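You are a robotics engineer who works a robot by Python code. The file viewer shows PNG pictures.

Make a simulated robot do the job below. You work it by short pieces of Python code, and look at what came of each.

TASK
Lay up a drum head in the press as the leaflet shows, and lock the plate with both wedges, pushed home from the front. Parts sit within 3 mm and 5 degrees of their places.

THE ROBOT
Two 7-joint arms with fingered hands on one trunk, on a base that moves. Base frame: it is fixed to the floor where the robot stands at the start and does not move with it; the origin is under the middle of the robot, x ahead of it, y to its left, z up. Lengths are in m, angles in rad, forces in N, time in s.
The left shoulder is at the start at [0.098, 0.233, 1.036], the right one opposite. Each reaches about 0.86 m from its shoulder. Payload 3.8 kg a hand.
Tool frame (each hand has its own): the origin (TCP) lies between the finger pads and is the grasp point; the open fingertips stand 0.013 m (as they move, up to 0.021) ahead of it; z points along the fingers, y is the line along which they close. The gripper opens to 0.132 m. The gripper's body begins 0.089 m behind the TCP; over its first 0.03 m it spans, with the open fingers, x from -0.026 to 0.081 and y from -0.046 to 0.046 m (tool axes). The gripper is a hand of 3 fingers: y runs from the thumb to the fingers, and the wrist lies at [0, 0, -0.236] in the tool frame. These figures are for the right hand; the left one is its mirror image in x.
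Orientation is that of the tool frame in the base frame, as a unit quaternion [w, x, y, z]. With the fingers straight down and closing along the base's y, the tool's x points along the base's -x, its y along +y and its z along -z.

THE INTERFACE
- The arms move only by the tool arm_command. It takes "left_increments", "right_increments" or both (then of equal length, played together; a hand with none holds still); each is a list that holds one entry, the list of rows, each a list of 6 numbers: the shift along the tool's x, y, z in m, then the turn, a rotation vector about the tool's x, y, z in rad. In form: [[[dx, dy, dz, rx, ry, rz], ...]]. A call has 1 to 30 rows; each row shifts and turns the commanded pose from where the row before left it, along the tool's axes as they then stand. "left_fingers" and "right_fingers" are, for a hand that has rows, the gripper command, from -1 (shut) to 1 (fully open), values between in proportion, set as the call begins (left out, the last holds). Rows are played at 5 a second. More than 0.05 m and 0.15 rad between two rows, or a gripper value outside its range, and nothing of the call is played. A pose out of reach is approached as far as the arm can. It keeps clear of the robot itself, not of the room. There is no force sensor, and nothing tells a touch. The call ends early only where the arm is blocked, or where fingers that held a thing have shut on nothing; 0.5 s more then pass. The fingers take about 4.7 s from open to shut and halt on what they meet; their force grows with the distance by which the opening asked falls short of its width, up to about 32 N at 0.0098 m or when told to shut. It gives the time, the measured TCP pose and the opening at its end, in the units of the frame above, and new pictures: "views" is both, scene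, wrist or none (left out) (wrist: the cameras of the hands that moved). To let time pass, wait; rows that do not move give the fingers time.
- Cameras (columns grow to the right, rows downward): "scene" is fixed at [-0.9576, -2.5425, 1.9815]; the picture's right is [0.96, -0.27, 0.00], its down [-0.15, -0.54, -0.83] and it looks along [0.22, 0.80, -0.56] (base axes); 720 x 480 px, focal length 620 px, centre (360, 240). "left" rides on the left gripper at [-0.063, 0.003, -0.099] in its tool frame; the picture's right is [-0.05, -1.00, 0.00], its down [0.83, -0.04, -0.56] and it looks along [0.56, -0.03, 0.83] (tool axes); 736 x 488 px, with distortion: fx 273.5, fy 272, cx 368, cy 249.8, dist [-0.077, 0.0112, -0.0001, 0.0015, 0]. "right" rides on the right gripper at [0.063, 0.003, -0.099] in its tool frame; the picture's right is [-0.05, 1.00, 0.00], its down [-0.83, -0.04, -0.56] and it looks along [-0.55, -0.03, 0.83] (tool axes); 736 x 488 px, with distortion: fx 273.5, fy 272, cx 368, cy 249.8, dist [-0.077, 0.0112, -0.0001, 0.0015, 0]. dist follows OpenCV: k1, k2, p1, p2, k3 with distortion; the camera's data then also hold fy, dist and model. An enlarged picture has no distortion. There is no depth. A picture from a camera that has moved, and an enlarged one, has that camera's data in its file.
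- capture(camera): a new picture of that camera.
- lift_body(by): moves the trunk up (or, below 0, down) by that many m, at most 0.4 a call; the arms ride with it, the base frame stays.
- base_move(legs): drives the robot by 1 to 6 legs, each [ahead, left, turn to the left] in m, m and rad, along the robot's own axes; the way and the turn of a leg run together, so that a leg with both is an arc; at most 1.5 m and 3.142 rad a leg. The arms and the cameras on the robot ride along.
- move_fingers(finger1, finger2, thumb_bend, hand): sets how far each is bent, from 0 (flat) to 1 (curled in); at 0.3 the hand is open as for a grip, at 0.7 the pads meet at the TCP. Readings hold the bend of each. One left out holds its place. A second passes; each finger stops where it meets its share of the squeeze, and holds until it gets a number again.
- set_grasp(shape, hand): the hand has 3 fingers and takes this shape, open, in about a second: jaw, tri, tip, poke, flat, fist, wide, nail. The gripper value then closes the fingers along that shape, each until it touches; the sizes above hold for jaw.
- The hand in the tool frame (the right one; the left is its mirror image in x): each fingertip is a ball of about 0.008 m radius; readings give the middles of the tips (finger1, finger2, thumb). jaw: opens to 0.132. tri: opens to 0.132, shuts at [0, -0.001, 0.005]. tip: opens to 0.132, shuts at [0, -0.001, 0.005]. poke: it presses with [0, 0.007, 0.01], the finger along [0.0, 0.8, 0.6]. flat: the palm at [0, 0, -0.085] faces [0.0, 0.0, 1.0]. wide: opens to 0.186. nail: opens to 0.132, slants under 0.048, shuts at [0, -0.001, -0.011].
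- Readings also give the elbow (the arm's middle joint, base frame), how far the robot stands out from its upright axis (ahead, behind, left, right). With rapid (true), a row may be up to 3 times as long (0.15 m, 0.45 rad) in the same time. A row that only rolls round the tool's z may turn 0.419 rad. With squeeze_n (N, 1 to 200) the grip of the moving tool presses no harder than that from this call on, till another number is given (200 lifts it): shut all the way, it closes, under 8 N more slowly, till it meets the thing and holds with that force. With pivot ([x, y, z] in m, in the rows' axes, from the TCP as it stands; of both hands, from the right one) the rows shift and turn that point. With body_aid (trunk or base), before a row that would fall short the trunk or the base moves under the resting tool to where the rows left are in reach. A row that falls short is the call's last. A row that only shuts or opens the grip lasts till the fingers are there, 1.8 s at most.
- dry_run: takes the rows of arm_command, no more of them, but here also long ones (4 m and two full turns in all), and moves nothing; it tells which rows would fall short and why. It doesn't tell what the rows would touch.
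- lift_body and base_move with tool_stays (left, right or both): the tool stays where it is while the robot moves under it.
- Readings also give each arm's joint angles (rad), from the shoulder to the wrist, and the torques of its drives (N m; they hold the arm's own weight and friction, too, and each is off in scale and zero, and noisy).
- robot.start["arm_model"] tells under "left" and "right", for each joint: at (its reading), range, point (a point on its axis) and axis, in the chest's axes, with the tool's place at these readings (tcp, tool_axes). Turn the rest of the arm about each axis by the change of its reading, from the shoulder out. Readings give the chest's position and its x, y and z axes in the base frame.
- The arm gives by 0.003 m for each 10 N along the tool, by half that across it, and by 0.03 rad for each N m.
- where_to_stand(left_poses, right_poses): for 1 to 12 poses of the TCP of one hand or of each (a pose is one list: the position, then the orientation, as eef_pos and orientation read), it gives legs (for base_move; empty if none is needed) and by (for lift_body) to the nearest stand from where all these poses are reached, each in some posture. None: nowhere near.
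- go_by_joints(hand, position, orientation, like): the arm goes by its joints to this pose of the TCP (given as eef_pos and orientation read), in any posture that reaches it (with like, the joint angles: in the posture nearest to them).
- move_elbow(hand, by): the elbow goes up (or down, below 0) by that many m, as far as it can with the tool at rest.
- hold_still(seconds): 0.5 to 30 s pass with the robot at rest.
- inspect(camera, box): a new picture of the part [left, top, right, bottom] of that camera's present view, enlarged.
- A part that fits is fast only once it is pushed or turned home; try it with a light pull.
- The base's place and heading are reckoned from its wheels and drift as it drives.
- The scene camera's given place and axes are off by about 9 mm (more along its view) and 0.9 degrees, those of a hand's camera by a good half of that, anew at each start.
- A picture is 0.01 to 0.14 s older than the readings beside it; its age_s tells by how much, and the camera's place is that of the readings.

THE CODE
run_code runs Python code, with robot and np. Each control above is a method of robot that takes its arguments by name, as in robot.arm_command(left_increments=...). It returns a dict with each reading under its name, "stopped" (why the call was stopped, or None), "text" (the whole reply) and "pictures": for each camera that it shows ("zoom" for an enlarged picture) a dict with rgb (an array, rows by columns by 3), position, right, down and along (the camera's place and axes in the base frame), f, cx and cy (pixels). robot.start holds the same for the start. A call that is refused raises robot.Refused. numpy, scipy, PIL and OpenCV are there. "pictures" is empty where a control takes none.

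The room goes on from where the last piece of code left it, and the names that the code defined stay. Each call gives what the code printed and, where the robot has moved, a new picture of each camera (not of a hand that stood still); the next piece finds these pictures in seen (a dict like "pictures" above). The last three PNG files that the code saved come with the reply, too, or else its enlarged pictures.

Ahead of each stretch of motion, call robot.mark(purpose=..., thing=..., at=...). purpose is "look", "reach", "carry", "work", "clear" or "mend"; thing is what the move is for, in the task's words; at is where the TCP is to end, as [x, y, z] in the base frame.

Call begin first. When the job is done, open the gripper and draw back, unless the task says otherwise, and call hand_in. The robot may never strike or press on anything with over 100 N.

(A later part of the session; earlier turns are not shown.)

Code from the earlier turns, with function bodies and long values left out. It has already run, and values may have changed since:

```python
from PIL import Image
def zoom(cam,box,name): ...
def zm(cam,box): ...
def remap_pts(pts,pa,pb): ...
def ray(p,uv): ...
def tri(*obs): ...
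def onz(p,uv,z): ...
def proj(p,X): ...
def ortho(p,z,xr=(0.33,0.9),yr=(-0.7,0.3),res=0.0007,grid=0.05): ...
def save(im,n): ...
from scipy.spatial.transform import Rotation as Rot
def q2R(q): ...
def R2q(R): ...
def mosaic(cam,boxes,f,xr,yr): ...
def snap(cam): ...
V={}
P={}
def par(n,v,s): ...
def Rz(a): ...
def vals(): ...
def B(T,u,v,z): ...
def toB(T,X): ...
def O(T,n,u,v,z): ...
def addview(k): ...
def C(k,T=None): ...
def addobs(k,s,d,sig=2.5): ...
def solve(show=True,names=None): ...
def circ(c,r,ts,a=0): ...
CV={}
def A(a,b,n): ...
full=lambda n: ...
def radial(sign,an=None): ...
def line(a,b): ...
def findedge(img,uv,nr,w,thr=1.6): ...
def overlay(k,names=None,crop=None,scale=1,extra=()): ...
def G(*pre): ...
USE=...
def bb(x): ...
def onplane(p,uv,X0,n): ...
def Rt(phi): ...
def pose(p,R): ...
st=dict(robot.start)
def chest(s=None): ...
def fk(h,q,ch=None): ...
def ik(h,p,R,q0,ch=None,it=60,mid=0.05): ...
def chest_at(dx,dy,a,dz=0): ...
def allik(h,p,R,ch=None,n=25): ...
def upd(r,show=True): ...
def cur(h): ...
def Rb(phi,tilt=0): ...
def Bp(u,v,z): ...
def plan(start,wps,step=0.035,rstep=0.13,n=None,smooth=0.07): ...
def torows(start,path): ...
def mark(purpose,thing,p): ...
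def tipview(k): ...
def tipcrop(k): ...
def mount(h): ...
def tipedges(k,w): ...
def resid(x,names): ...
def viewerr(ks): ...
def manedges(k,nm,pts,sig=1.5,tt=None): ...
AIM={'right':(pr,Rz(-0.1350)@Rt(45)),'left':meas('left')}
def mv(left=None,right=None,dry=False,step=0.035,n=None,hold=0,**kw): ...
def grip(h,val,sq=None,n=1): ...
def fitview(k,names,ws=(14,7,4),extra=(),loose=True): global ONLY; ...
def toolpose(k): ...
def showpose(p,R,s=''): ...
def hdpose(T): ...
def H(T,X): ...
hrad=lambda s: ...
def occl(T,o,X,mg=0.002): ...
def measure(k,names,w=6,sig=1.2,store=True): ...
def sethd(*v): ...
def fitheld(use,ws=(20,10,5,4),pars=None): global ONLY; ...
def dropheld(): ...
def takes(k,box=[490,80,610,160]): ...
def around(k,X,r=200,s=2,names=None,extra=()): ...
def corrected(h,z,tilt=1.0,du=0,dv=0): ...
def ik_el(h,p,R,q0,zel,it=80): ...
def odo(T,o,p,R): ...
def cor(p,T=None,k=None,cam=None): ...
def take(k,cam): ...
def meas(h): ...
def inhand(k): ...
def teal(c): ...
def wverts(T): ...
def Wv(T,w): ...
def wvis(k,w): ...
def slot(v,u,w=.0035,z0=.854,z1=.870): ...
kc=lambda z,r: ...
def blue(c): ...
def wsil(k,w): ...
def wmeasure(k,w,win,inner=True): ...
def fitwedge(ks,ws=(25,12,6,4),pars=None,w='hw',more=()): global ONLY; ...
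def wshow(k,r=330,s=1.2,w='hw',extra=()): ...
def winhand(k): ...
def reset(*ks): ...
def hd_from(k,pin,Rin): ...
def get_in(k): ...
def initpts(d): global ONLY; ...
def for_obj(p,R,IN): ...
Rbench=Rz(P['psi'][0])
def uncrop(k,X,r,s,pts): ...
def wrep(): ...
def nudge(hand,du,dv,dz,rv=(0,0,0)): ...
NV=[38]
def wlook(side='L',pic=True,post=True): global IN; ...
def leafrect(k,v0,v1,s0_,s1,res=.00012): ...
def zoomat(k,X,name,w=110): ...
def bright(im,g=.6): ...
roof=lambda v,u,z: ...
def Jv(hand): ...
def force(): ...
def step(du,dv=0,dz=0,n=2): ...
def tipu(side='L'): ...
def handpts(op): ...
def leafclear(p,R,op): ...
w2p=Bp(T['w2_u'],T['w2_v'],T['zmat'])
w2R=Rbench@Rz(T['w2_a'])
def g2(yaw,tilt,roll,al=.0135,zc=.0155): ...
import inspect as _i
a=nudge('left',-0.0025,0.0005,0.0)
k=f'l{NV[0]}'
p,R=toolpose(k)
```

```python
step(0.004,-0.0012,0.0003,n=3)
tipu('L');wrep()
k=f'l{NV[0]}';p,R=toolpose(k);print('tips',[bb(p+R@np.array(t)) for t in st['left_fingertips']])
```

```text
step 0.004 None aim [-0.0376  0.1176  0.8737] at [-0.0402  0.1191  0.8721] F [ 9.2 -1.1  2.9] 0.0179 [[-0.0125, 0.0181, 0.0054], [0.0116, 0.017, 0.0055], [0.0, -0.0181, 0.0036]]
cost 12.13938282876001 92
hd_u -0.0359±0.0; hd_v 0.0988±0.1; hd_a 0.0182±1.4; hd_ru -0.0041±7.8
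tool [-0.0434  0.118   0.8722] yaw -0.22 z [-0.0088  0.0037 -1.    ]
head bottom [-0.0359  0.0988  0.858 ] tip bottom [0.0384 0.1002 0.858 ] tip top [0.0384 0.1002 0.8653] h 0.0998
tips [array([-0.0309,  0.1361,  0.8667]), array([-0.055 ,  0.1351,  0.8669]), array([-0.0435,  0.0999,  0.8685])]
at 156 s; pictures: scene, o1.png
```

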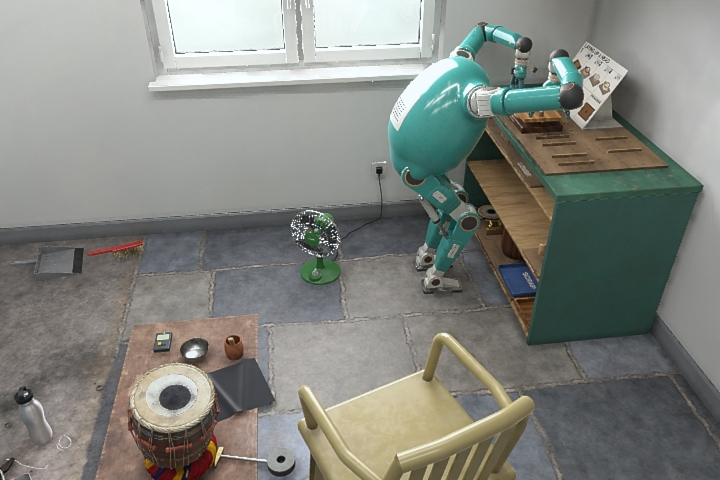

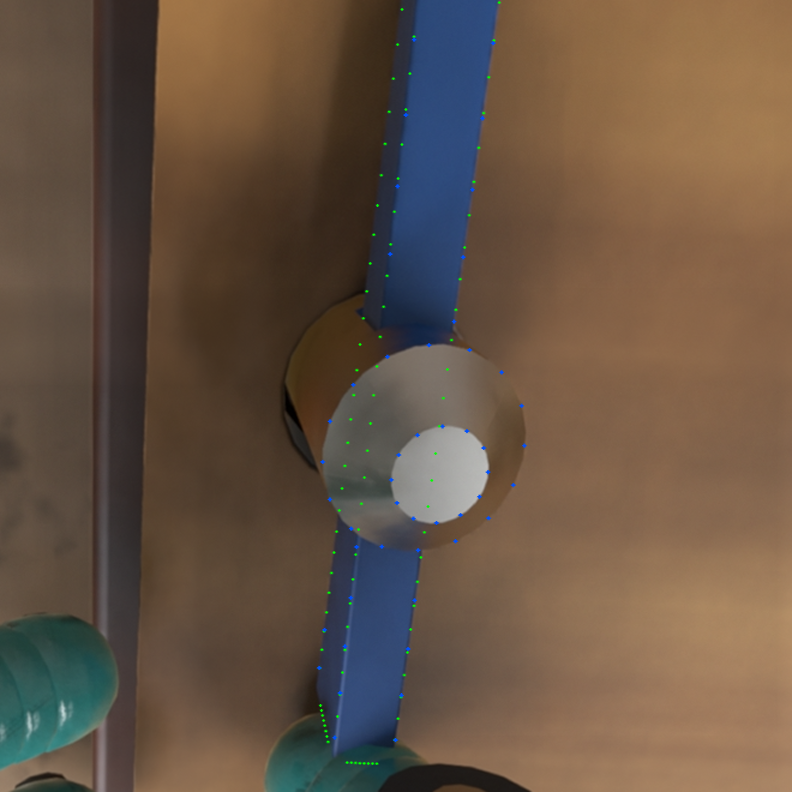

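```python
step(0.006,0.0,0.0006,n=3)
tipu('L');wrep()
k=f'l{NV[0]}';p,R=toolpose(k);print('tips',[bb(p+R@np.array(t)) for t in st['left_fingertips']])
save(wshow(k,480,0.9),'o1')
```

```text
step 0.006 None aim [-0.0316  0.1176  0.8743] at [-0.035   0.1177  0.8737] F [ 9.5 -2.9  3.5] 0.0179 [[-0.0125, 0.0181, 0.0054], [0.0116, 0.017, 0.0055], [0.0, -0.0181, 0.0036]]
cost 9.899613636590988 54
hd_u -0.0327±14.5; hd_v 0.1024±1.1; hd_a -0.0121±7.4; hd_ru 0.0379±48.7
tool [-0.0363  0.1197  0.8716] yaw -0.62 z [-0.008   0.0062 -0.9999]
head bottom [-0.0327  0.1024  0.858 ] tip bottom [0.0417 0.1015 0.858 ] tip top [0.0417 0.1012 0.8652] h 0.0998
tips [array([-0.0236,  0.1377,  0.8662]), array([-0.0478,  0.1369,  0.8663]), array([-0.0365,  0.1016,  0.8678])]
at 157 s; pictures: scene, left, o1.png
```

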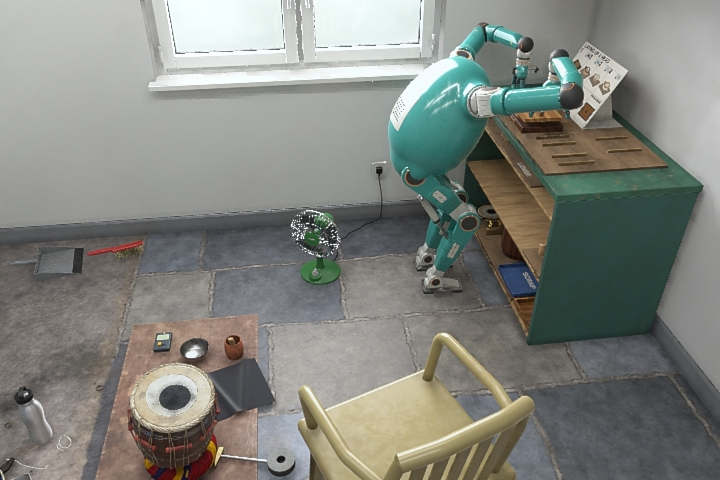

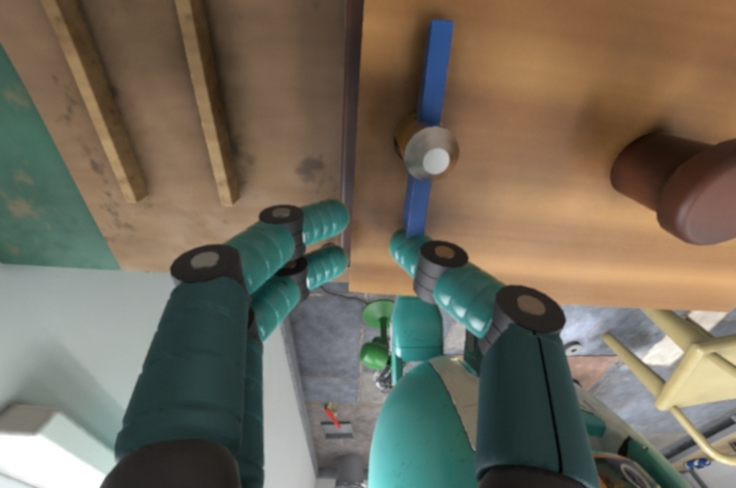

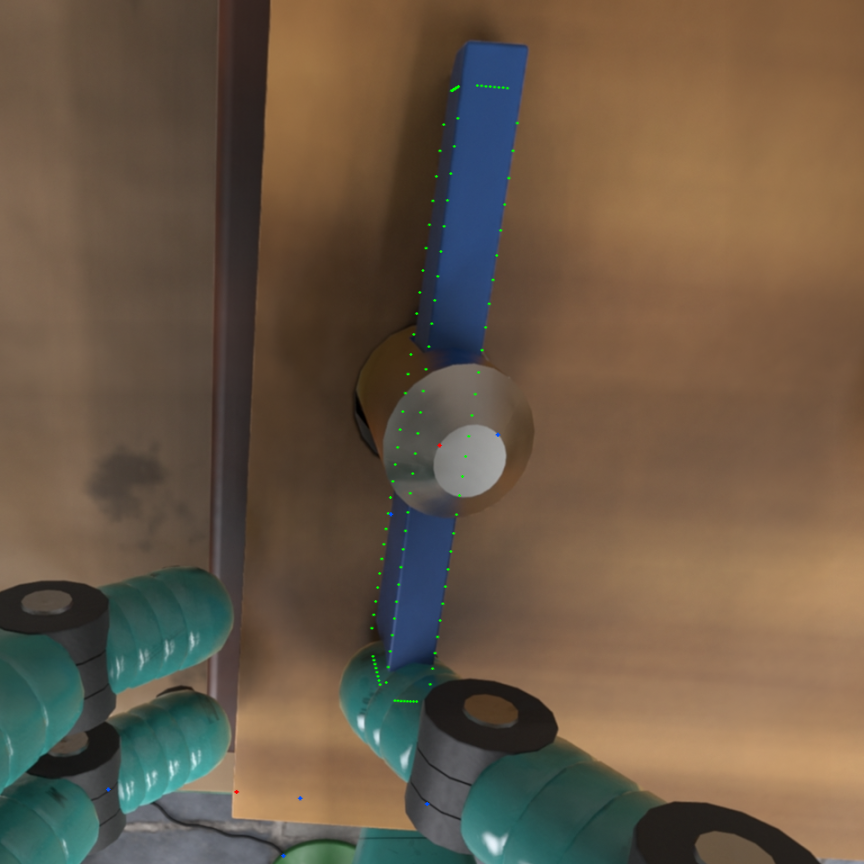

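```python
par('ps_u',0.003,0.02);par('ps_v',0,0.02);par('ps_a',-0.02,0.1)
def pmove(T,X):
    c=B(T,0,0,0);return (np.atleast_2d(X)-c)@Rz(T['ps_a']).T+B(T,T['ps_u'],T['ps_v'],0)
CV0=dict(CV)
for n in G('top','cone','press_','sp_'):
    fn,ts,nf=CV0[n];CV[n]=((lambda T,t,fn=fn:pmove(T,fn(T,t))),ts,nf)
PS=['ps_u','ps_v','ps_a']
NV[0]+=1;l,r=f'l{NV[0]}',f'r{NV[0]}';take(l,'left');take(r,'right')
fitview(r,G('mat_'),(20,10,5))
fitview(r,G('mat_','sp_r','sp_b','sp_f','topR','coneR'),(20,10,5,3),PS)
print([round(P[n][0],4) for n in PS])
save(around(r,Bp(0,0,.86),480,0.9),'o1')
save(around('r46',Bp(0,0,.86),480,0.9,names=[]),'o2')
```

```text
[np.float64(0.0058), np.float64(0.0018), np.float64(-0.0288)]
at 157 s; pictures: o1.png, o2.png
```

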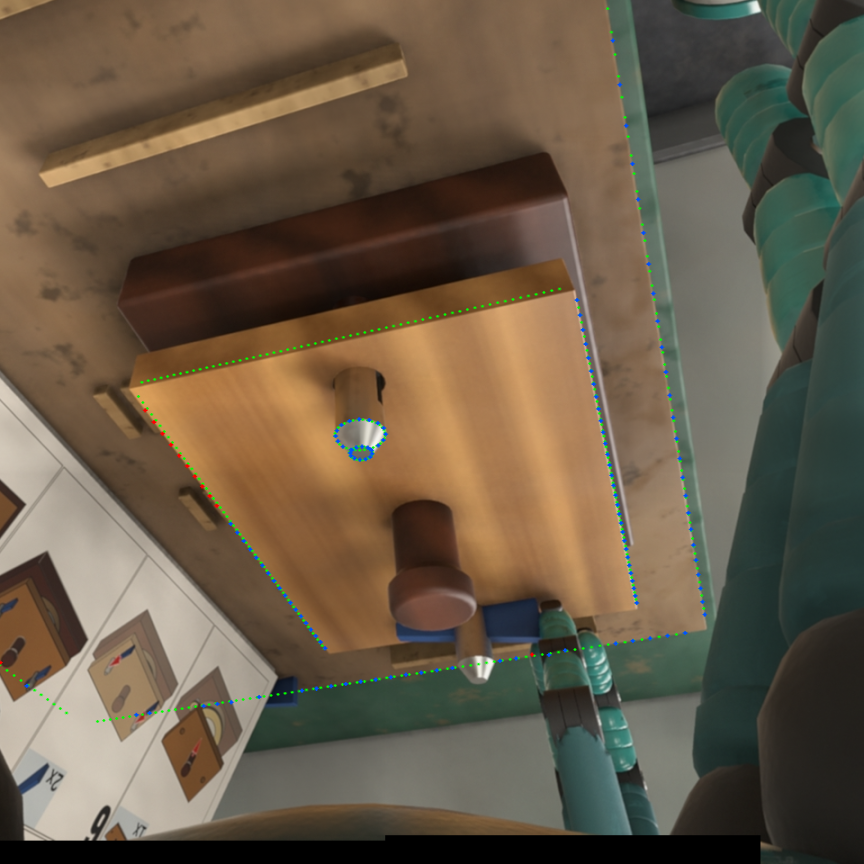

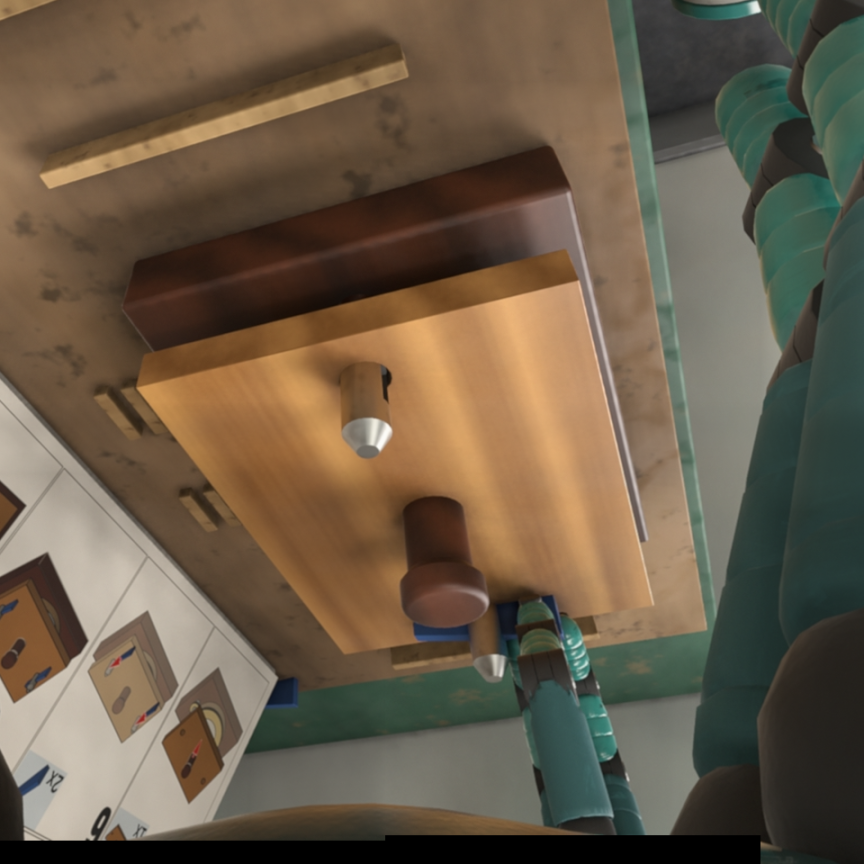

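```python
def Pp(u,v,z): T=vals();return pmove(T,B(T,u,v,z))[0]
def pb(X): T=vals();return np.round(Rz(-T['ps_a'])@(toB(T,X)-[T['ps_u'],T['ps_v'],0]),4)
def wrep():
    X=Wv(vals(),'hw');print('PRESS frame: head bottom',pb(X[:2].mean(0)),'tip bottom',pb(X[4:6].mean(0)),'tip top',pb(X[6:].mean(0)),'yaw %.2f roll %.2f pitch %.2f'%tuple(np.degrees([P['hd_a'][0]-P['ps_a'][0],P['hd_ru'][0],P['hd_rv'][0]])))
fitview(l,G('mat_f','mat_l'),(20,10))
fitview(l,G('mat_f','mat_l','sp_f','sp_l','topL','coneL'),(30,16,8,4))
ONLY=[l,r]
nn=[f'{k}_{a}{i}' for k in (l,r) for a in 'tr' for i in range(3)]
solve(True,nn+PS);ONLY=None
q=bb(Pp(-.0358,.0988,.858));sethd(*q,0.018+P['ps_a'][0],0,0)
fitwedge([l],(30,15,8,4),['hd_u','hd_v','hd_a','hd_ru']);wrep()
fitwedge([l,r],(8,4));wrep()
showpose(*toolpose(l))
save(around(l,Wv(vals(),'hw').mean(0),480,0.9,USE[l]+wvis(l,'hw')),'o1');save(wshow(r,130,4),'o2');dropheld()
```

```text
cost 32.48479335496962 256
ps_u 0.0057±0.1; ps_v 0.0005±0.3; ps_a -0.0283±0.8
cost 14.420981473374736 115
hd_u -0.0271±0.0; hd_v 0.1003±0.1; hd_a -0.0079±1.4; hd_ru -0.0014±7.7
PRESS frame: head bottom [-0.0356  0.0988  0.858 ] tip bottom [0.0387 0.1003 0.858 ] tip top [0.0387 0.1003 0.8653] yaw 1.17 roll -0.08 pitch 0.00
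cost 35.73478778297572 309
hd_u -0.0271±0.0; hd_v 0.1003±0.1; hd_z 0.8580±0.2; hd_a -0.0079±1.6; hd_ru -0.0013±7.7; hd_rv -0.0005±4.3
PRESS frame: head bottom [-0.0356  0.0988  0.858 ] tip bottom [0.0387 0.1003 0.858 ] tip top [0.0387 0.1003 0.8653] yaw 1.17 roll -0.08 pitch -0.03
 [-0.0345  0.1185  0.8732] yaw -0.65 z [-0.0076  0.004  -1.    ]
at 157 s; pictures: o1.png, o2.png
```

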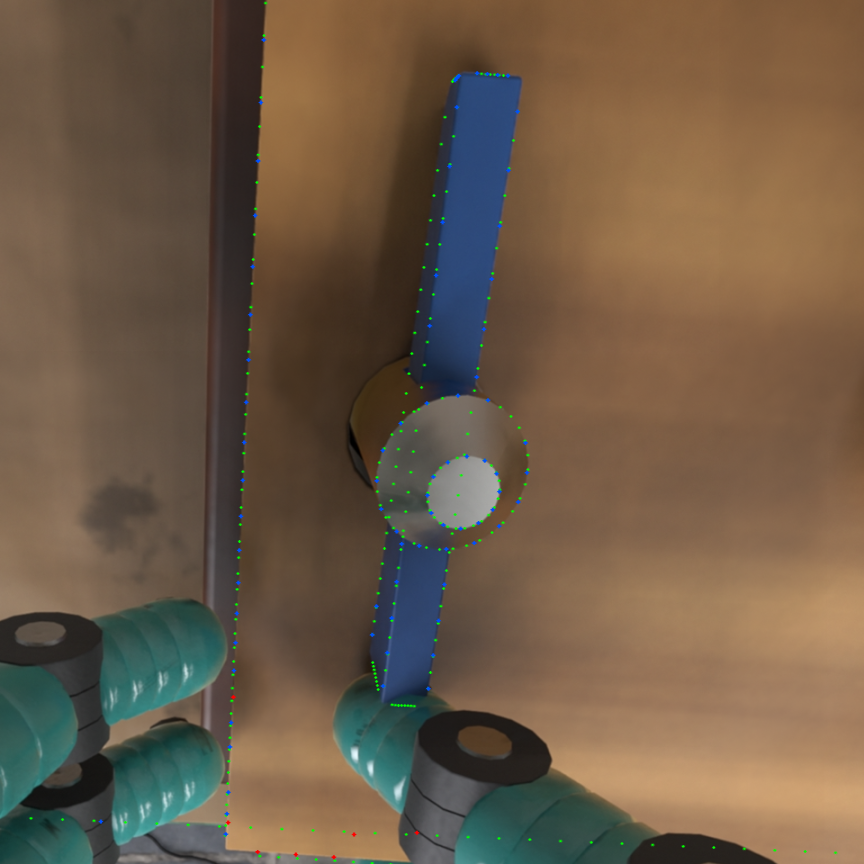

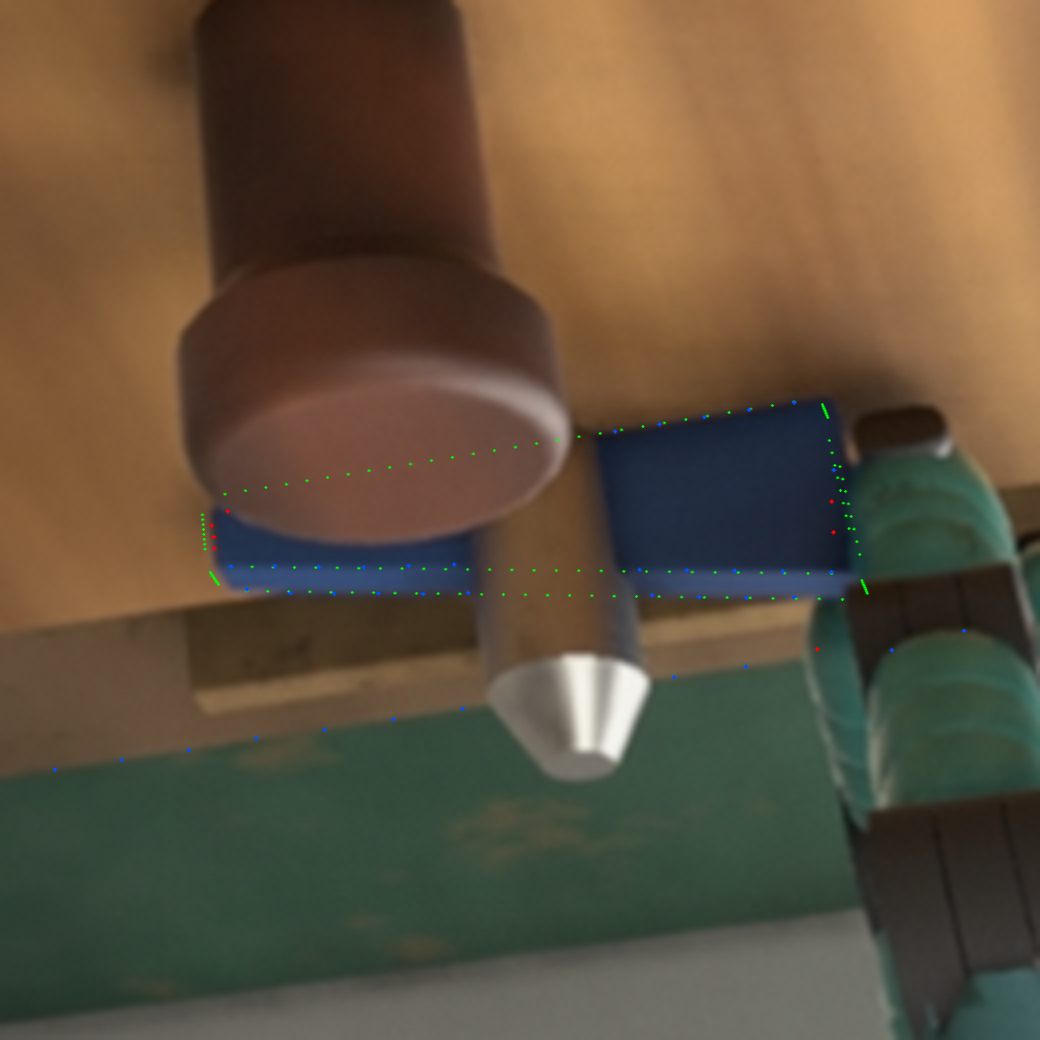

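```python
print({n:round(float(P[n][0]),4) for n in P if n.split('_')[0] not in V})
import os;print(sorted(os.listdir('.')))
```

```text
{'scene_t0': 0.0039, 'scene_r0': -0.0078, 'scene_t1': -0.0066, 'scene_r1': -0.0036, 'scene_t2': 0.034, 'scene_r2': -0.0019, 'left_t0': -0.0007, 'left_r0': 0.0065, 'left_t1': -0.0012, 'left_r1': -0.0015, 'left_t2': -0.0018, 'left_r2': -0.0089, 'right_t0': -0.0013, 'right_r0': 0.0016, 'right_t1': 0.004, 'right_r1': 0.0038, 'right_t2': 0.0016, 'right_r2': 0.0005, 'px': 0.5265, 'py': -0.1388, 'psi': -0.1343, 'zmat': 0.7935, 'zpress': 0.8229, 'zpad': 0.8373, 'zpost': 0.8886, 'h': 0.0998, 'pa': 0.0941, 'pb': 0.1335, 'rpad': 0.0835, 'zring': 0.8092, 'R': 0.0819, 'rhole': 0.0096, 'rlug': 0.02, 'dark_ri': 0.0617, 'yel_ri': 0.0516, 'rtop': 0.004, 'rpost': 0.009, 'hcone': 0.007, 'th': 0.002, 'dark_x': 0.5205, 'dark_y': -0.3697, 'dark_a': -0.1342, 'yel_x': 0.5022, 'yel_y': -0.5506, 'yel_a': -0.1343, 'skin_x': 0.5845, 'skin_y': 0.1049, 'skin_a': -0.1343, 'pl_x': 0.7584, 'pl_y': -0.4723, 'pl_a': -0.1339, 'zpl': 0.8214, 'pla': 0.0851, 'plb': 0.1248, 'plr': 0.0096, 'mu0': -0.1244, 'mu1': 0.3952, 'mv0': -0.4985, 'mv1': 0.3388, 'mat_a': -0.0, 'odo_x': 0.0005, 'odo_y': 0.0026, 'odo_a': 0.0037, 'rtip0': 0.0076, 'rtip1': 0.0089, 'hd_u': -0.0271, 'hd_v': 0.1003, 'hd_z': 0.858, 'hd_a': -0.0079, 'hd_ru': -0.0013, 'hd_rv': -0.0005, 'od2_x': -0.0005, 'od2_y': 0.0024, 'od2_a': 0.0019, 'wL': 0.0743, 'wt': 0.0068, 'wh': 0.018, 'wl': 0.0073, 'w1_u': 0.1446, 'w1_v': 0.1045, 'w1_a': -1.5682, 'w2_u': 0.1867, 'w2_v': 0.3125, 'w2_a': 0.2005, 'sp_u': -0.0007, 'sp_v': 0.0009, 'sp_z': 0.8575, 'sp_a': 0.0, 'ps_u': 0.0057, 'ps_v': 0.0005, 'ps_a': -0.0283}
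['.link', '.mark', '.new', '.shown', 'leaf.png', 'now.json', 'o1.png', 'o2.png', 'o3.png', 'pics', 'printed.txt', 'z1.png', 'z2.png', 'z3.png']
at 157 s; pictures: none, as the robot has not moved
```

View /tmp

```text
4.0K	/tmp
```

```python
im=np.array(Image.open('leaf.png'));print(im.shape);save(im,'o1')
```

```text
(1000, 1400, 3)
at 157 s; pictures: o1.png
```

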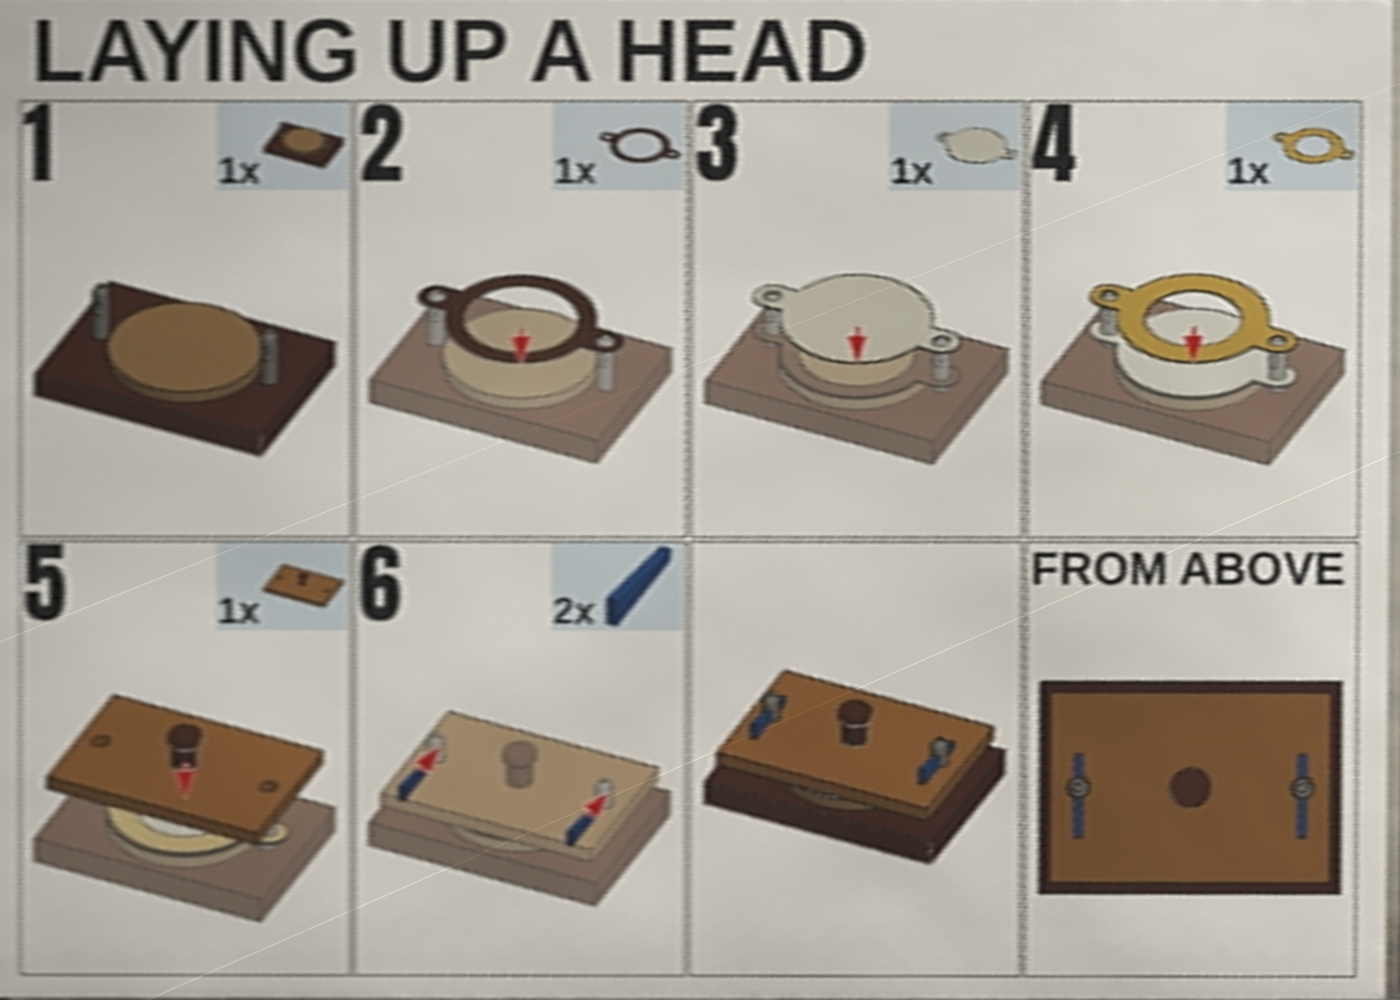

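```python
print(P['th'],P['zring'],P['zpad'])
for k in V:
    if V[k]['cam']!='scene' and 'st' in V[k]:
        print(k,V[k]['st'].get('clock'),bb(C(k)['position']),V[k]['rgb'].shape,end=' | ')
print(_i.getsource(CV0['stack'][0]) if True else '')
```

```text
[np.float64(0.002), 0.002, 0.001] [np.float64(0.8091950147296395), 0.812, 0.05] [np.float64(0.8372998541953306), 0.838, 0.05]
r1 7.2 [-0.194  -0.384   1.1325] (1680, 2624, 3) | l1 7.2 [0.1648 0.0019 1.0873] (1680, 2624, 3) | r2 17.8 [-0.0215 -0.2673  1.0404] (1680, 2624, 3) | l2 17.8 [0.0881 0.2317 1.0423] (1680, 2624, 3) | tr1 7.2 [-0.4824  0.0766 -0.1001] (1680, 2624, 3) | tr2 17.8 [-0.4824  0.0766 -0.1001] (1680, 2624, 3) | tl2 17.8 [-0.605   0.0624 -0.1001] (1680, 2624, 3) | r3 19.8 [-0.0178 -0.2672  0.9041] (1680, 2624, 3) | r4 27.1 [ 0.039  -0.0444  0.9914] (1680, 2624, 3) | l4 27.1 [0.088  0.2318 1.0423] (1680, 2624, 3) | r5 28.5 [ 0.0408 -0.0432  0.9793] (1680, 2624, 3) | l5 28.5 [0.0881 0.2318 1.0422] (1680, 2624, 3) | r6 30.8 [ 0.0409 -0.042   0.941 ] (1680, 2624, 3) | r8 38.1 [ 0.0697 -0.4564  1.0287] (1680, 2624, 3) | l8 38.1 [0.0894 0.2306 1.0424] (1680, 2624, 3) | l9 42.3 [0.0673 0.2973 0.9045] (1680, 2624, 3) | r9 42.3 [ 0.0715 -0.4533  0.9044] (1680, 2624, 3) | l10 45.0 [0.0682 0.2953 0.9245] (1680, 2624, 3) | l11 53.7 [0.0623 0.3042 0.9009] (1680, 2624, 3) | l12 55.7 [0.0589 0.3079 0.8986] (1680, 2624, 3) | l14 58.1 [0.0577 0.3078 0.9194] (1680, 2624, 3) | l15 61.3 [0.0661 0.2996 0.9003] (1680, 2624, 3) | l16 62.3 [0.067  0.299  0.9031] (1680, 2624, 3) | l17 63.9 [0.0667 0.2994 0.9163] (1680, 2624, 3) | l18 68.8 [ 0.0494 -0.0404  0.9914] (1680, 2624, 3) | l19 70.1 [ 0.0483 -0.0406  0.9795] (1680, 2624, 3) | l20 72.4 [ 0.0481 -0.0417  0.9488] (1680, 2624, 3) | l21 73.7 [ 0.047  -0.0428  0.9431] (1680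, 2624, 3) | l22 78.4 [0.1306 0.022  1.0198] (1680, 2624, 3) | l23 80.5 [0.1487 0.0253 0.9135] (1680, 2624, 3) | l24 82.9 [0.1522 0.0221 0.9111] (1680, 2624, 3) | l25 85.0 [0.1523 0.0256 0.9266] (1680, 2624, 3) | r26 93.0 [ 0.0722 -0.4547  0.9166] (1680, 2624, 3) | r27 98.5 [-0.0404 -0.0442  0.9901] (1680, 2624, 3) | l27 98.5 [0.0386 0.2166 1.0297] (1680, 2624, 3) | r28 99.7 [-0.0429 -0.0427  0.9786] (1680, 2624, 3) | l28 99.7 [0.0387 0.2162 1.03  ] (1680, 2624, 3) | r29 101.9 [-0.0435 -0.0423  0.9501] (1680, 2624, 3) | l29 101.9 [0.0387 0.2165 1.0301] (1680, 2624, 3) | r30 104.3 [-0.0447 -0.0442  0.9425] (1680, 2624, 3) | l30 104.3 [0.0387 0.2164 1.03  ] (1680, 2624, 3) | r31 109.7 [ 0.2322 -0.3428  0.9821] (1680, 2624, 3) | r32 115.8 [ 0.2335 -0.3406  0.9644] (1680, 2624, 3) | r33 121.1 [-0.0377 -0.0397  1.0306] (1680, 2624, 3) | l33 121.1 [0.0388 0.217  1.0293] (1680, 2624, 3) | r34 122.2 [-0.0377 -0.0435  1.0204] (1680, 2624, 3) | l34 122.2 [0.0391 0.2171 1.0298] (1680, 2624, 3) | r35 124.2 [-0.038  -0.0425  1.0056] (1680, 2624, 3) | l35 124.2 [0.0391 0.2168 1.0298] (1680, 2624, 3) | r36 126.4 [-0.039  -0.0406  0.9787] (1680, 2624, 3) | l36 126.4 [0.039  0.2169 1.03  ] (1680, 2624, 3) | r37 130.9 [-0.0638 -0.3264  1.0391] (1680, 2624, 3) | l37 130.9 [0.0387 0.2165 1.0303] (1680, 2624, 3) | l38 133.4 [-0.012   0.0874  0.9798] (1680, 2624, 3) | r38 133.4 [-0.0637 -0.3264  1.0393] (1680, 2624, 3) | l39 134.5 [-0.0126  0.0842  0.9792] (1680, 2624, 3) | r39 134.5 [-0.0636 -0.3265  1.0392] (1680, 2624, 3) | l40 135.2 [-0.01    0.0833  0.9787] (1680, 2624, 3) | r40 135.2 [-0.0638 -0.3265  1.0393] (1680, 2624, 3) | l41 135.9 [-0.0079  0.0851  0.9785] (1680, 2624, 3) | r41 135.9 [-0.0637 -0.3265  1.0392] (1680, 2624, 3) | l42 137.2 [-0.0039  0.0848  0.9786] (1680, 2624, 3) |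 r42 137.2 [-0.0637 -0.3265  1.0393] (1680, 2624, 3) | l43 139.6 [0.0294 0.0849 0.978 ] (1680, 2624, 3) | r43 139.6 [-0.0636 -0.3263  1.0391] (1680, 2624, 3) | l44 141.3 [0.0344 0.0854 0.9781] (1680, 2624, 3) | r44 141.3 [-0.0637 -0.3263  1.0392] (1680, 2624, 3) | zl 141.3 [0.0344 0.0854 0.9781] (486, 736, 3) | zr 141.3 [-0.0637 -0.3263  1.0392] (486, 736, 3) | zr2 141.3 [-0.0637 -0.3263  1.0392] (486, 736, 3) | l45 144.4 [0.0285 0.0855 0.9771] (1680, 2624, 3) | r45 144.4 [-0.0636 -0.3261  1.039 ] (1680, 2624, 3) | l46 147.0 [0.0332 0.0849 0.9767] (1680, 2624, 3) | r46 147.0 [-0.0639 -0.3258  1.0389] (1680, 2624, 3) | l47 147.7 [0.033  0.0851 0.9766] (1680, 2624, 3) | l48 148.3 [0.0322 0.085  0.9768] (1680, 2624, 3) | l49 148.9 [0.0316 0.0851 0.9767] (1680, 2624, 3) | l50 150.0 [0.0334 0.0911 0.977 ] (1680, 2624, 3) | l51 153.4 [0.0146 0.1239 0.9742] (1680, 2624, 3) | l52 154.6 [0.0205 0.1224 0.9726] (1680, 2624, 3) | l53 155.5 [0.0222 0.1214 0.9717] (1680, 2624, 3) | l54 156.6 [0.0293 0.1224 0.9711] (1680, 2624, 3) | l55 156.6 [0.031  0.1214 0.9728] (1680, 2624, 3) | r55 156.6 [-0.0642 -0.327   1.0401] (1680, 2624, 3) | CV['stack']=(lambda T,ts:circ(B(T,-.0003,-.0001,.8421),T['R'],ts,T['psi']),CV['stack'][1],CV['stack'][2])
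at 157 s; pictures: none, as the robot has not moved
```

```python
for k in ['r31','r32','l33','l30','l28','r28','r5','l19']:
    print(k,np.round(proj(C(k),Bp(0,-.1,.84))),np.round(proj(C(k),Bp(0,.1,.84))))
save(np.hstack([around('l33',Bp(0,.105,.84),130,3,[]),around('l28',Bp(0,.105,.84),130,3,[])]),'o1')
save(np.hstack([around('r31',Bp(0,-.09,.85),130,3,[]),around('r32',Bp(0,-.09,.85),130,3,[])]),'o2')
```

```text
r31 [[3710.  242.]] [[3396.  969.]]
r32 [[4098.  205.]] [[3593. 1016.]]
l33 [[2691.  615.]] [[1832.  564.]]
l30 [[2687.  614.]] [[1829.  565.]]
l28 [[2688.  616.]] [[1829.  565.]]
r28 [[765. 225.]] [[1642.  969.]]
r5 [[1830.  185.]] [[1027. 1010.]]
l19 [[1850.  327.]] [[ 982. 1012.]]
at 157 s; pictures: o1.png, o2.png
```

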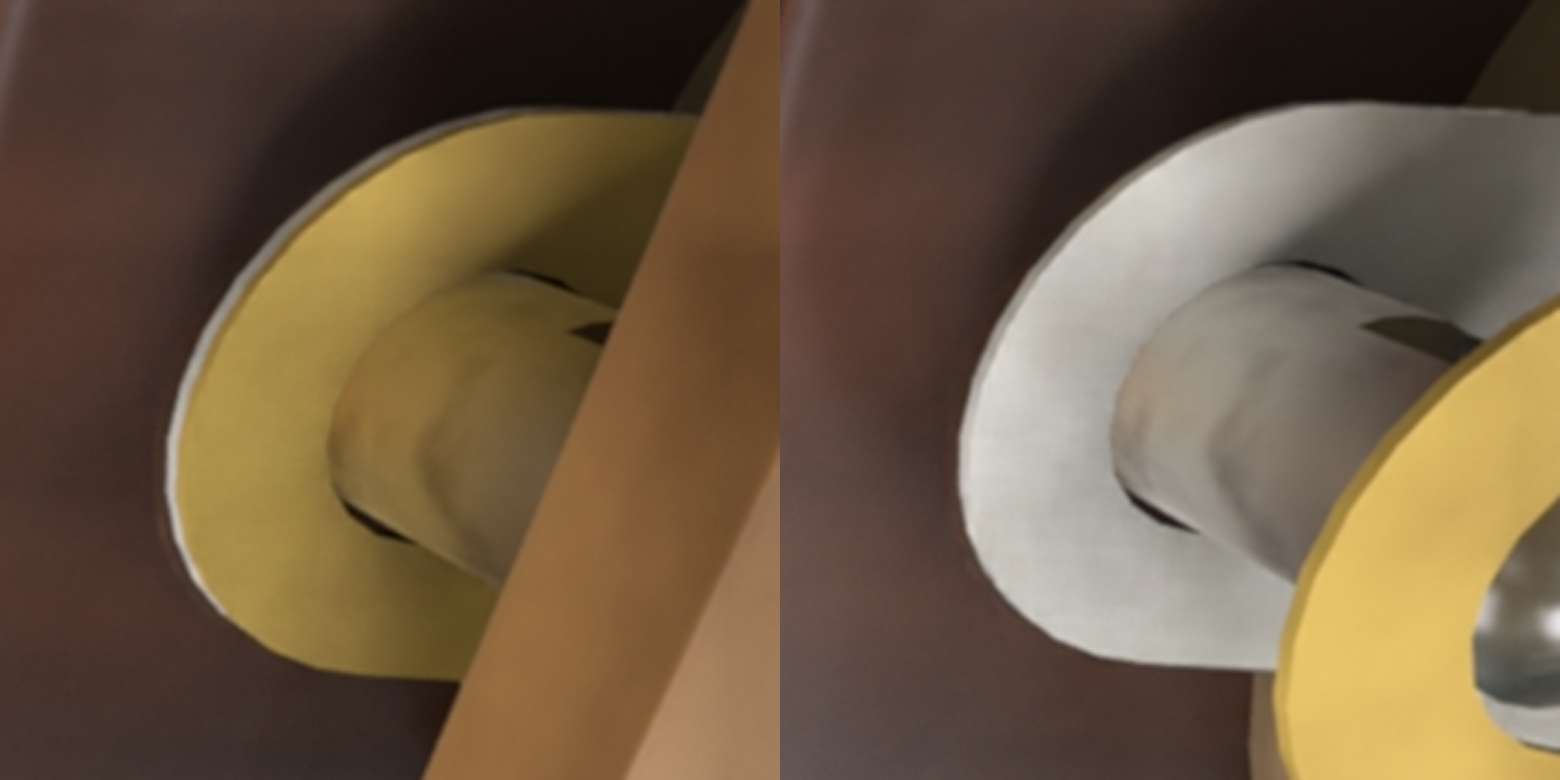

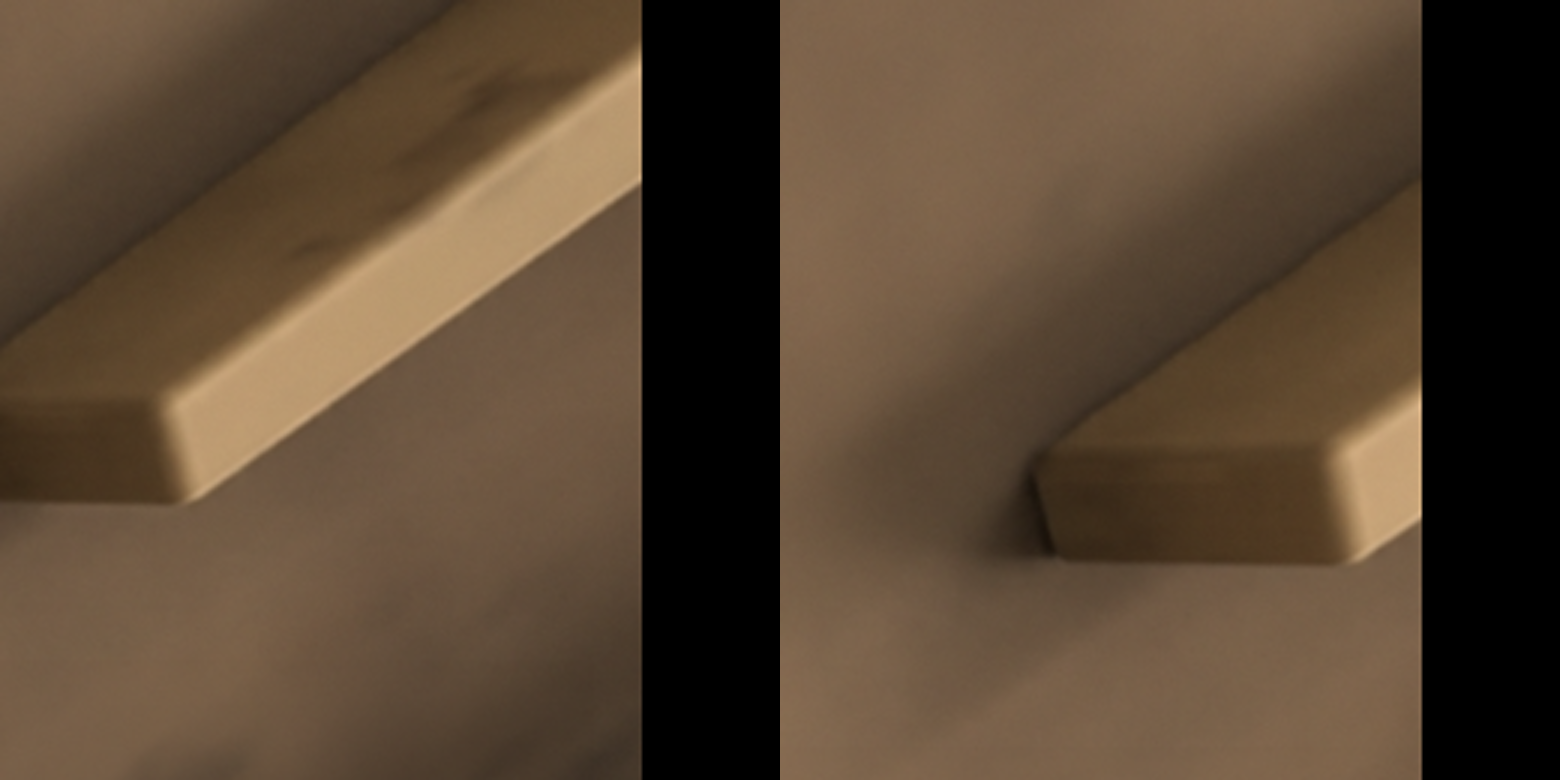

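```python
def g3(yaw,tilt,roll,al,gap,op,zf=.0100):
    # thumb ball placed 'gap' off the wedge's face at 'al' from head; fingers' mid height zf
    R=Rbench@Rz(np.radians(yaw))@Rot.from_euler('xy',[-roll,-tilt],degrees=True).as_matrix()@Rt(0)
    th=np.array([0,-.0089-op/2,.004]);c=w2p+w2R@[al,-(.0034+.0089+gap),0];p=c-R@th
    fz=(p+R@np.array([0,.0076+op/2,.005]))[2];p[2]+=.7935+zf-fz
    return p,R
for yaw in (0,-8,-15,-22):
  for tilt,roll in((0,0),(6,0),(6,3),(10,3)):
    out=[]
    for al in(.0135,.010,.007):
        op=.020;p,R=g3(yaw,tilt,roll,al,.0012,op);d,i=leafclear(p,R,op)
        tips=np.array([[-.012,.0076+op/2,.005],[.012,.0076+op/2,.005],[0,-.0089-op/2,.004]])
        W=(p+tips@R.T-w2p)@w2R
        out.append(f'al{al}: {d*1000:.1f} #{i} f1gap {1000*(W[0,1]-.011):.1f}')
    print(yaw,tilt,roll,out,np.round(W[:,2],4))
save(around('l22',w2p,300,1.5,[]),'o1');print(proj(C('l22'),w2p),proj(C('l2'),w2p),proj(C('l1'),w2p),proj(C('r55'),w2p))
```

```text
0 0 0 ['al0.0135: -6.5 #3 f1gap 8.9', 'al0.01: -4.4 #3 f1gap 8.9', 'al0.007: -3.1 #2 f1gap 8.9'] [0.01  0.01  0.011]
0 6 0 ['al0.0135: -5.5 #3 f1gap 8.9', 'al0.01: -3.9 #2 f1gap 8.9', 'al0.007: -2.4 #2 f1gap 8.9'] [0.0113 0.0088 0.011 ]
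0 6 3 ['al0.0135: -4.1 #3 f1gap 8.7', 'al0.01: -2.8 #2 f1gap 8.7', 'al0.007: -1.4 #1 f1gap 8.7'] [0.0113 0.0088 0.0129]
0 10 3 ['al0.0135: -3.5 #2 f1gap 8.7', 'al0.01: -2.4 #2 f1gap 8.7', 'al0.007: -1.3 #1 f1gap 8.7'] [0.0121 0.0079 0.0129]
-8 0 0 ['al0.0135: -5.8 #3 f1gap 5.9', 'al0.01: -4.0 #2 f1gap 5.9', 'al0.007: -2.6 #2 f1gap 5.9'] [0.01  0.01  0.011]
-8 6 0 ['al0.0135: -4.7 #3 f1gap 5.9', 'al0.01: -3.4 #2 f1gap 5.9', 'al0.007: -2.0 #1 f1gap 5.9'] [0.0113 0.0088 0.011 ]
-8 6 3 ['al0.0135: -3.4 #2 f1gap 5.7', 'al0.01: -2.3 #2 f1gap 5.7', 'al0.007: -1.2 #1 f1gap 5.7'] [0.0113 0.0088 0.0129]
-8 10 3 ['al0.0135: -3.1 #2 f1gap 5.7', 'al0.01: -1.8 #2 f1gap 5.7', 'al0.007: -1.0 #1 f1gap 5.7'] [0.0121 0.0079 0.0129]
-15 0 0 ['al0.0135: -5.5 #47 f1gap 2.8', 'al0.01: -6.2 #47 f1gap 2.8', 'al0.007: -6.8 #47 f1gap 2.8'] [0.01  0.01  0.011]
-15 6 0 ['al0.0135: -3.8 #3 f1gap 2.8', 'al0.01: -2.9 #2 f1gap 2.8', 'al0.007: -2.6 #47 f1gap 2.8'] [0.0113 0.0088 0.011 ]
-15 6 3 ['al0.0135: -3.0 #2 f1gap 2.6', 'al0.01: -1.8 #2 f1gap 2.6', 'al0.007: -1.0 #1 f1gap 2.6'] [0.0113 0.0088 0.0129]
-15 10 3 ['al0.0135: -2.6 #2 f1gap 2.6', 'al0.01: -1.4 #1 f1gap 2.6', 'al0.007: -0.8 #1 f1gap 2.6'] [0.0121 0.0079 0.0129]
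-22 0 0 ['al0.0135: -14.4 #47 f1gap -0.7', 'al0.01: -15.1 #47 f1gap -0.7', 'al0.007: -15.7 #47 f1gap -0.7'] [0.01  0.01  0.011]
-22 6 0 ['al0.0135: -9.9 #47 f1gap -0.7', 'al0.01: -10.1 #47 f1gap -0.7', 'al0.007: -9.4 #47 f1gap -0.7'] [0.0113 0.0088 0.011 ]
-22 6 3 ['al0.0135: -4.7 #47 f1gap -0.9', 'al0.01: -5.3 #47 f1gap -0.9', 'al0.007: -5.4 #47 f1gap -0.9'] [0.0113 0.0088 0.0129]
-22 10 3 ['al0.0135: -2.1 #2 f1gap -0.9', 'al0.01: -1.2 #1 f1gap -0.9', 'al0.007: -0.5 #1 f1gap -0.9'] [0.0121 0.0079 0.0129]
[[1134.1826 1136.9345]] [[1295.214  -594.9156]] [[195.1949 150.6284]] [[1288.8645 1472.1444]]
at 157 s; pictures: o1.png
```

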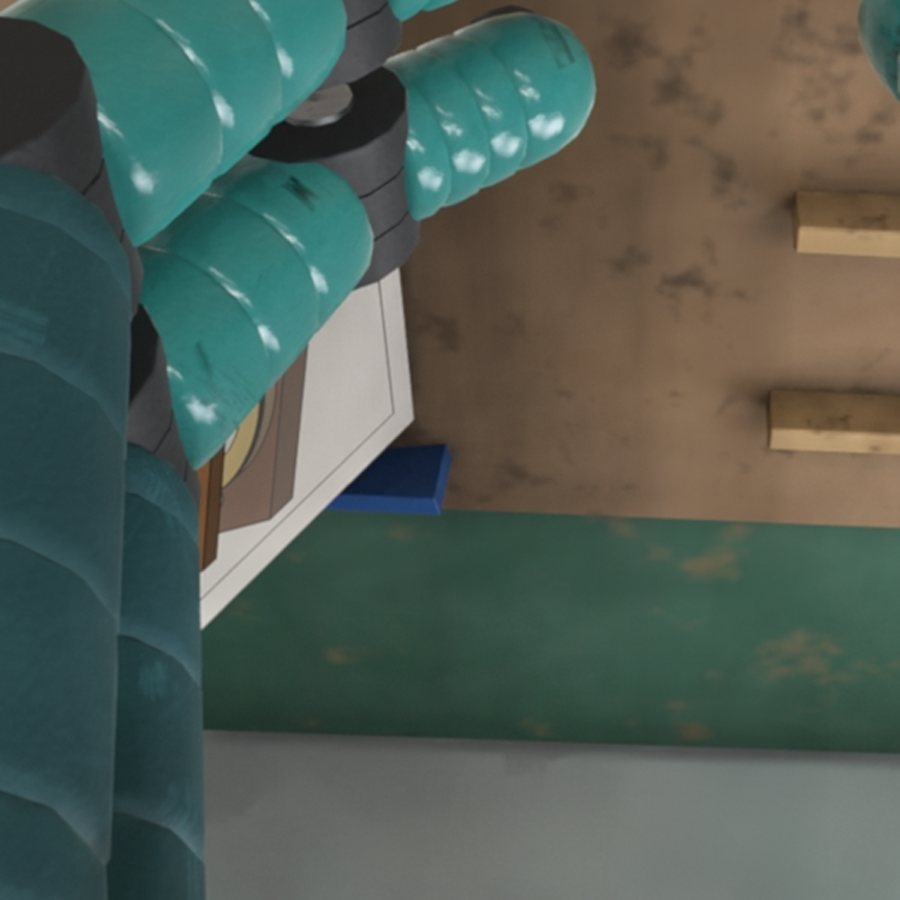

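```python
pg,Rg=g3(-3,6,3,.011,.0012,.018);showpose(pg,Rg)
AIM['left']=(toolpose('l55')[0]+Rbench@[.0035,0,0],AIM['left'][1]);print(bb(AIM['left'][0]))
pre=pg+Rbench@[-.028,.003,.022]
way=[(Bp(-.042,.119,.882),Rb(0,0),.01),(Bp(-.036,.135,.918),Rb(0,0),.02),(Bp(.10,.28,.90),Rg,.035),(pre,Rg,.025)]
mv(left=way,dry=True)
q0=st['left_joint angles']
for p,R in plan(AIM['left'],way)[::2]+[(pre,Rg),(pg,Rg)]:
    o=[]
    for z in(1.0,1.05,1.09,1.13):
        q,e,el=ik_el('left',p,R,q0,z);o.append((bb(el)[1],round(e,3)))
    print(bb(p),o,round(leafclear(p,R,.018)[0],4))
```

```text
[0.2008 0.3195 0.8093] yaw -3.31 z [ 0.1015 -0.0577 -0.9932]
[-0.031   0.1185  0.8732]
16 every row is in reach
left fingertips at the last pose, as now bent (base frame): [[0.758, 0.167, 0.827], [0.735, 0.172, 0.824], [0.74, 0.135, 0.829]]
[-0.0337  0.1188  0.8757] [(np.float64(0.3826), np.float64(0.0)), (np.float64(0.3938), np.float64(0.0)), (np.float64(0.3956), np.float64(0.0)), (np.float64(0.3911), np.float64(0.0))] 0.2093
[-0.0392  0.1246  0.8939] [(np.float64(0.382), np.float64(0.0)), (np.float64(0.3959), np.float64(0.0)), (np.float64(0.3993), np.float64(0.0)), (np.float64(0.3963), np.float64(0.0))] 0.2232
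[-0.0219  0.1496  0.9144] [(np.float64(0.3885), np.float64(0.0)), (np.float64(0.404), np.float64(0.0)), (np.float64(0.4081), np.float64(0.0)), (np.float64(0.4054), np.float64(0.0))] 0.2198
[0.0209 0.1957 0.9105] [(np.float64(0.4062), np.float64(0.0)), (np.float64(0.4181), np.float64(0.0)), (np.float64(0.4194), np.float64(0.0)), (np.float64(0.4144), np.float64(0.0))] 0.1838
[0.0657 0.2434 0.9045] [(np.float64(0.4138), np.float64(0.0)), (np.float64(0.4234), np.float64(0.0)), (np.float64(0.4231), np.float64(0.0)), (np.float64(0.4164), np.float64(0.0))] 0.1417
[0.1066 0.2826 0.8916] [(np.float64(0.4131), np.float64(0.0)), (np.float64(0.4214), np.float64(0.0)), (np.float64(0.4199), np.float64(0.0)), (np.float64(0.4117), np.float64(0.0))] 0.0998
[0.1389 0.3027 0.8633] [(np.float64(0.4076), np.float64(0.0)), (np.float64(0.4139), np.float64(0.0)), (np.float64(0.4106), np.float64(0.0)), (np.float64(0.4001), np.float64(0.0))] 0.0627
[0.1667 0.319  0.837 ] [(np.float64(0.3991), np.float64(0.0)), (np.float64(0.4036), np.float64(0.0)), (np.float64(0.3982), np.float64(0.0)), (np.float64(0.3844), np.float64(0.0))] 0.0332
[0.1728 0.3225 0.8313] [(np.float64(0.3967), np.float64(0.0)), (np.float64(0.4008), np.float64(0.0)), (np.float64(0.3948), np.float64(0.0)), (np.float64(0.3801), np.float64(0.0))] 0.0265
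[0.2008 0.3195 0.8093] [(np.float64(0.3798), np.float64(0.0)), (np.float64(0.3821), np.float64(0.0)), (np.float64(0.3734), np.float64(0.0)), (np.float64(0.3535), np.float64(0.0))] -0.0031
at 157 s; pictures: scene
```

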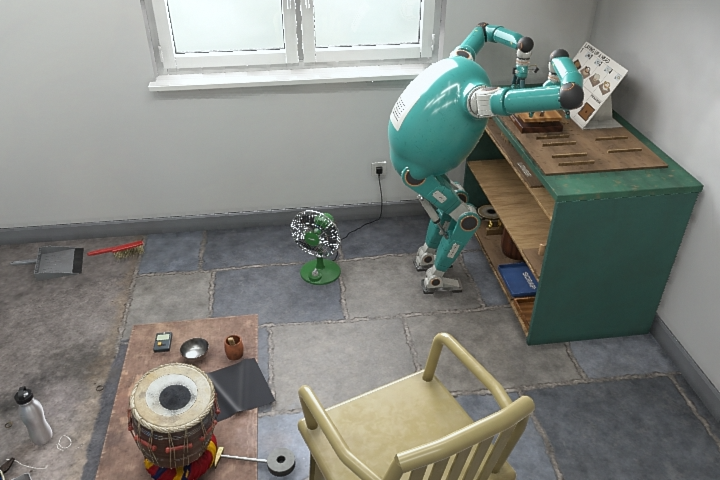

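```python
mark('reach','second wedge',pre)
way=[(Bp(-.043,.119,.875),Rb(0,0),.007),(Bp(-.040,.133,.918),Rb(0,0),.02),(Bp(.10,.28,.90),Rg,.035),(pre,Rg,.025)]
mv(left=way)
NV[0]+=1;l=f'l{NV[0]}';take(l,'left')
save(overlay(l,G('mat_l','mat_f','w2_'),None,.5),'o1')
```

```text
stopped: None clock 160.4
left B [0.1742 0.3166 0.8322] yaw-ps -3.27 z [ 0.1023 -0.0598 -0.993 ] w 0.0181 [0.64, 0.64, 0.64] q [1.785, 1.491, -1.175, 1.377, -1.433, 1.463, -1.304]
right B [-0.0425 -0.2735  0.9381] yaw-ps 72.79 z [ 0.0039 -0.0046 -1.    ] w 0.1319 [0.3, 0.3, 0.29] q [2.25, 1.388, -1.18, 2.257, -1.119, 1.669, 1.719]
base [0.0936, -0.1824, -0.14] chest [0.1438, -0.191, 1.0238]
left 17 rows; err mm [ 0.1 -3.2  0.9] mrad [-2.2 -0.7  2.7] elbow [-0.14    0.397   1.0595] tips [[-0.0125, 0.0181, 0.0054], [0.0116, 0.017, 0.0055], [-0.0002, -0.019, 0.004]]
at 160 s; pictures: scene, left, o1.png
```

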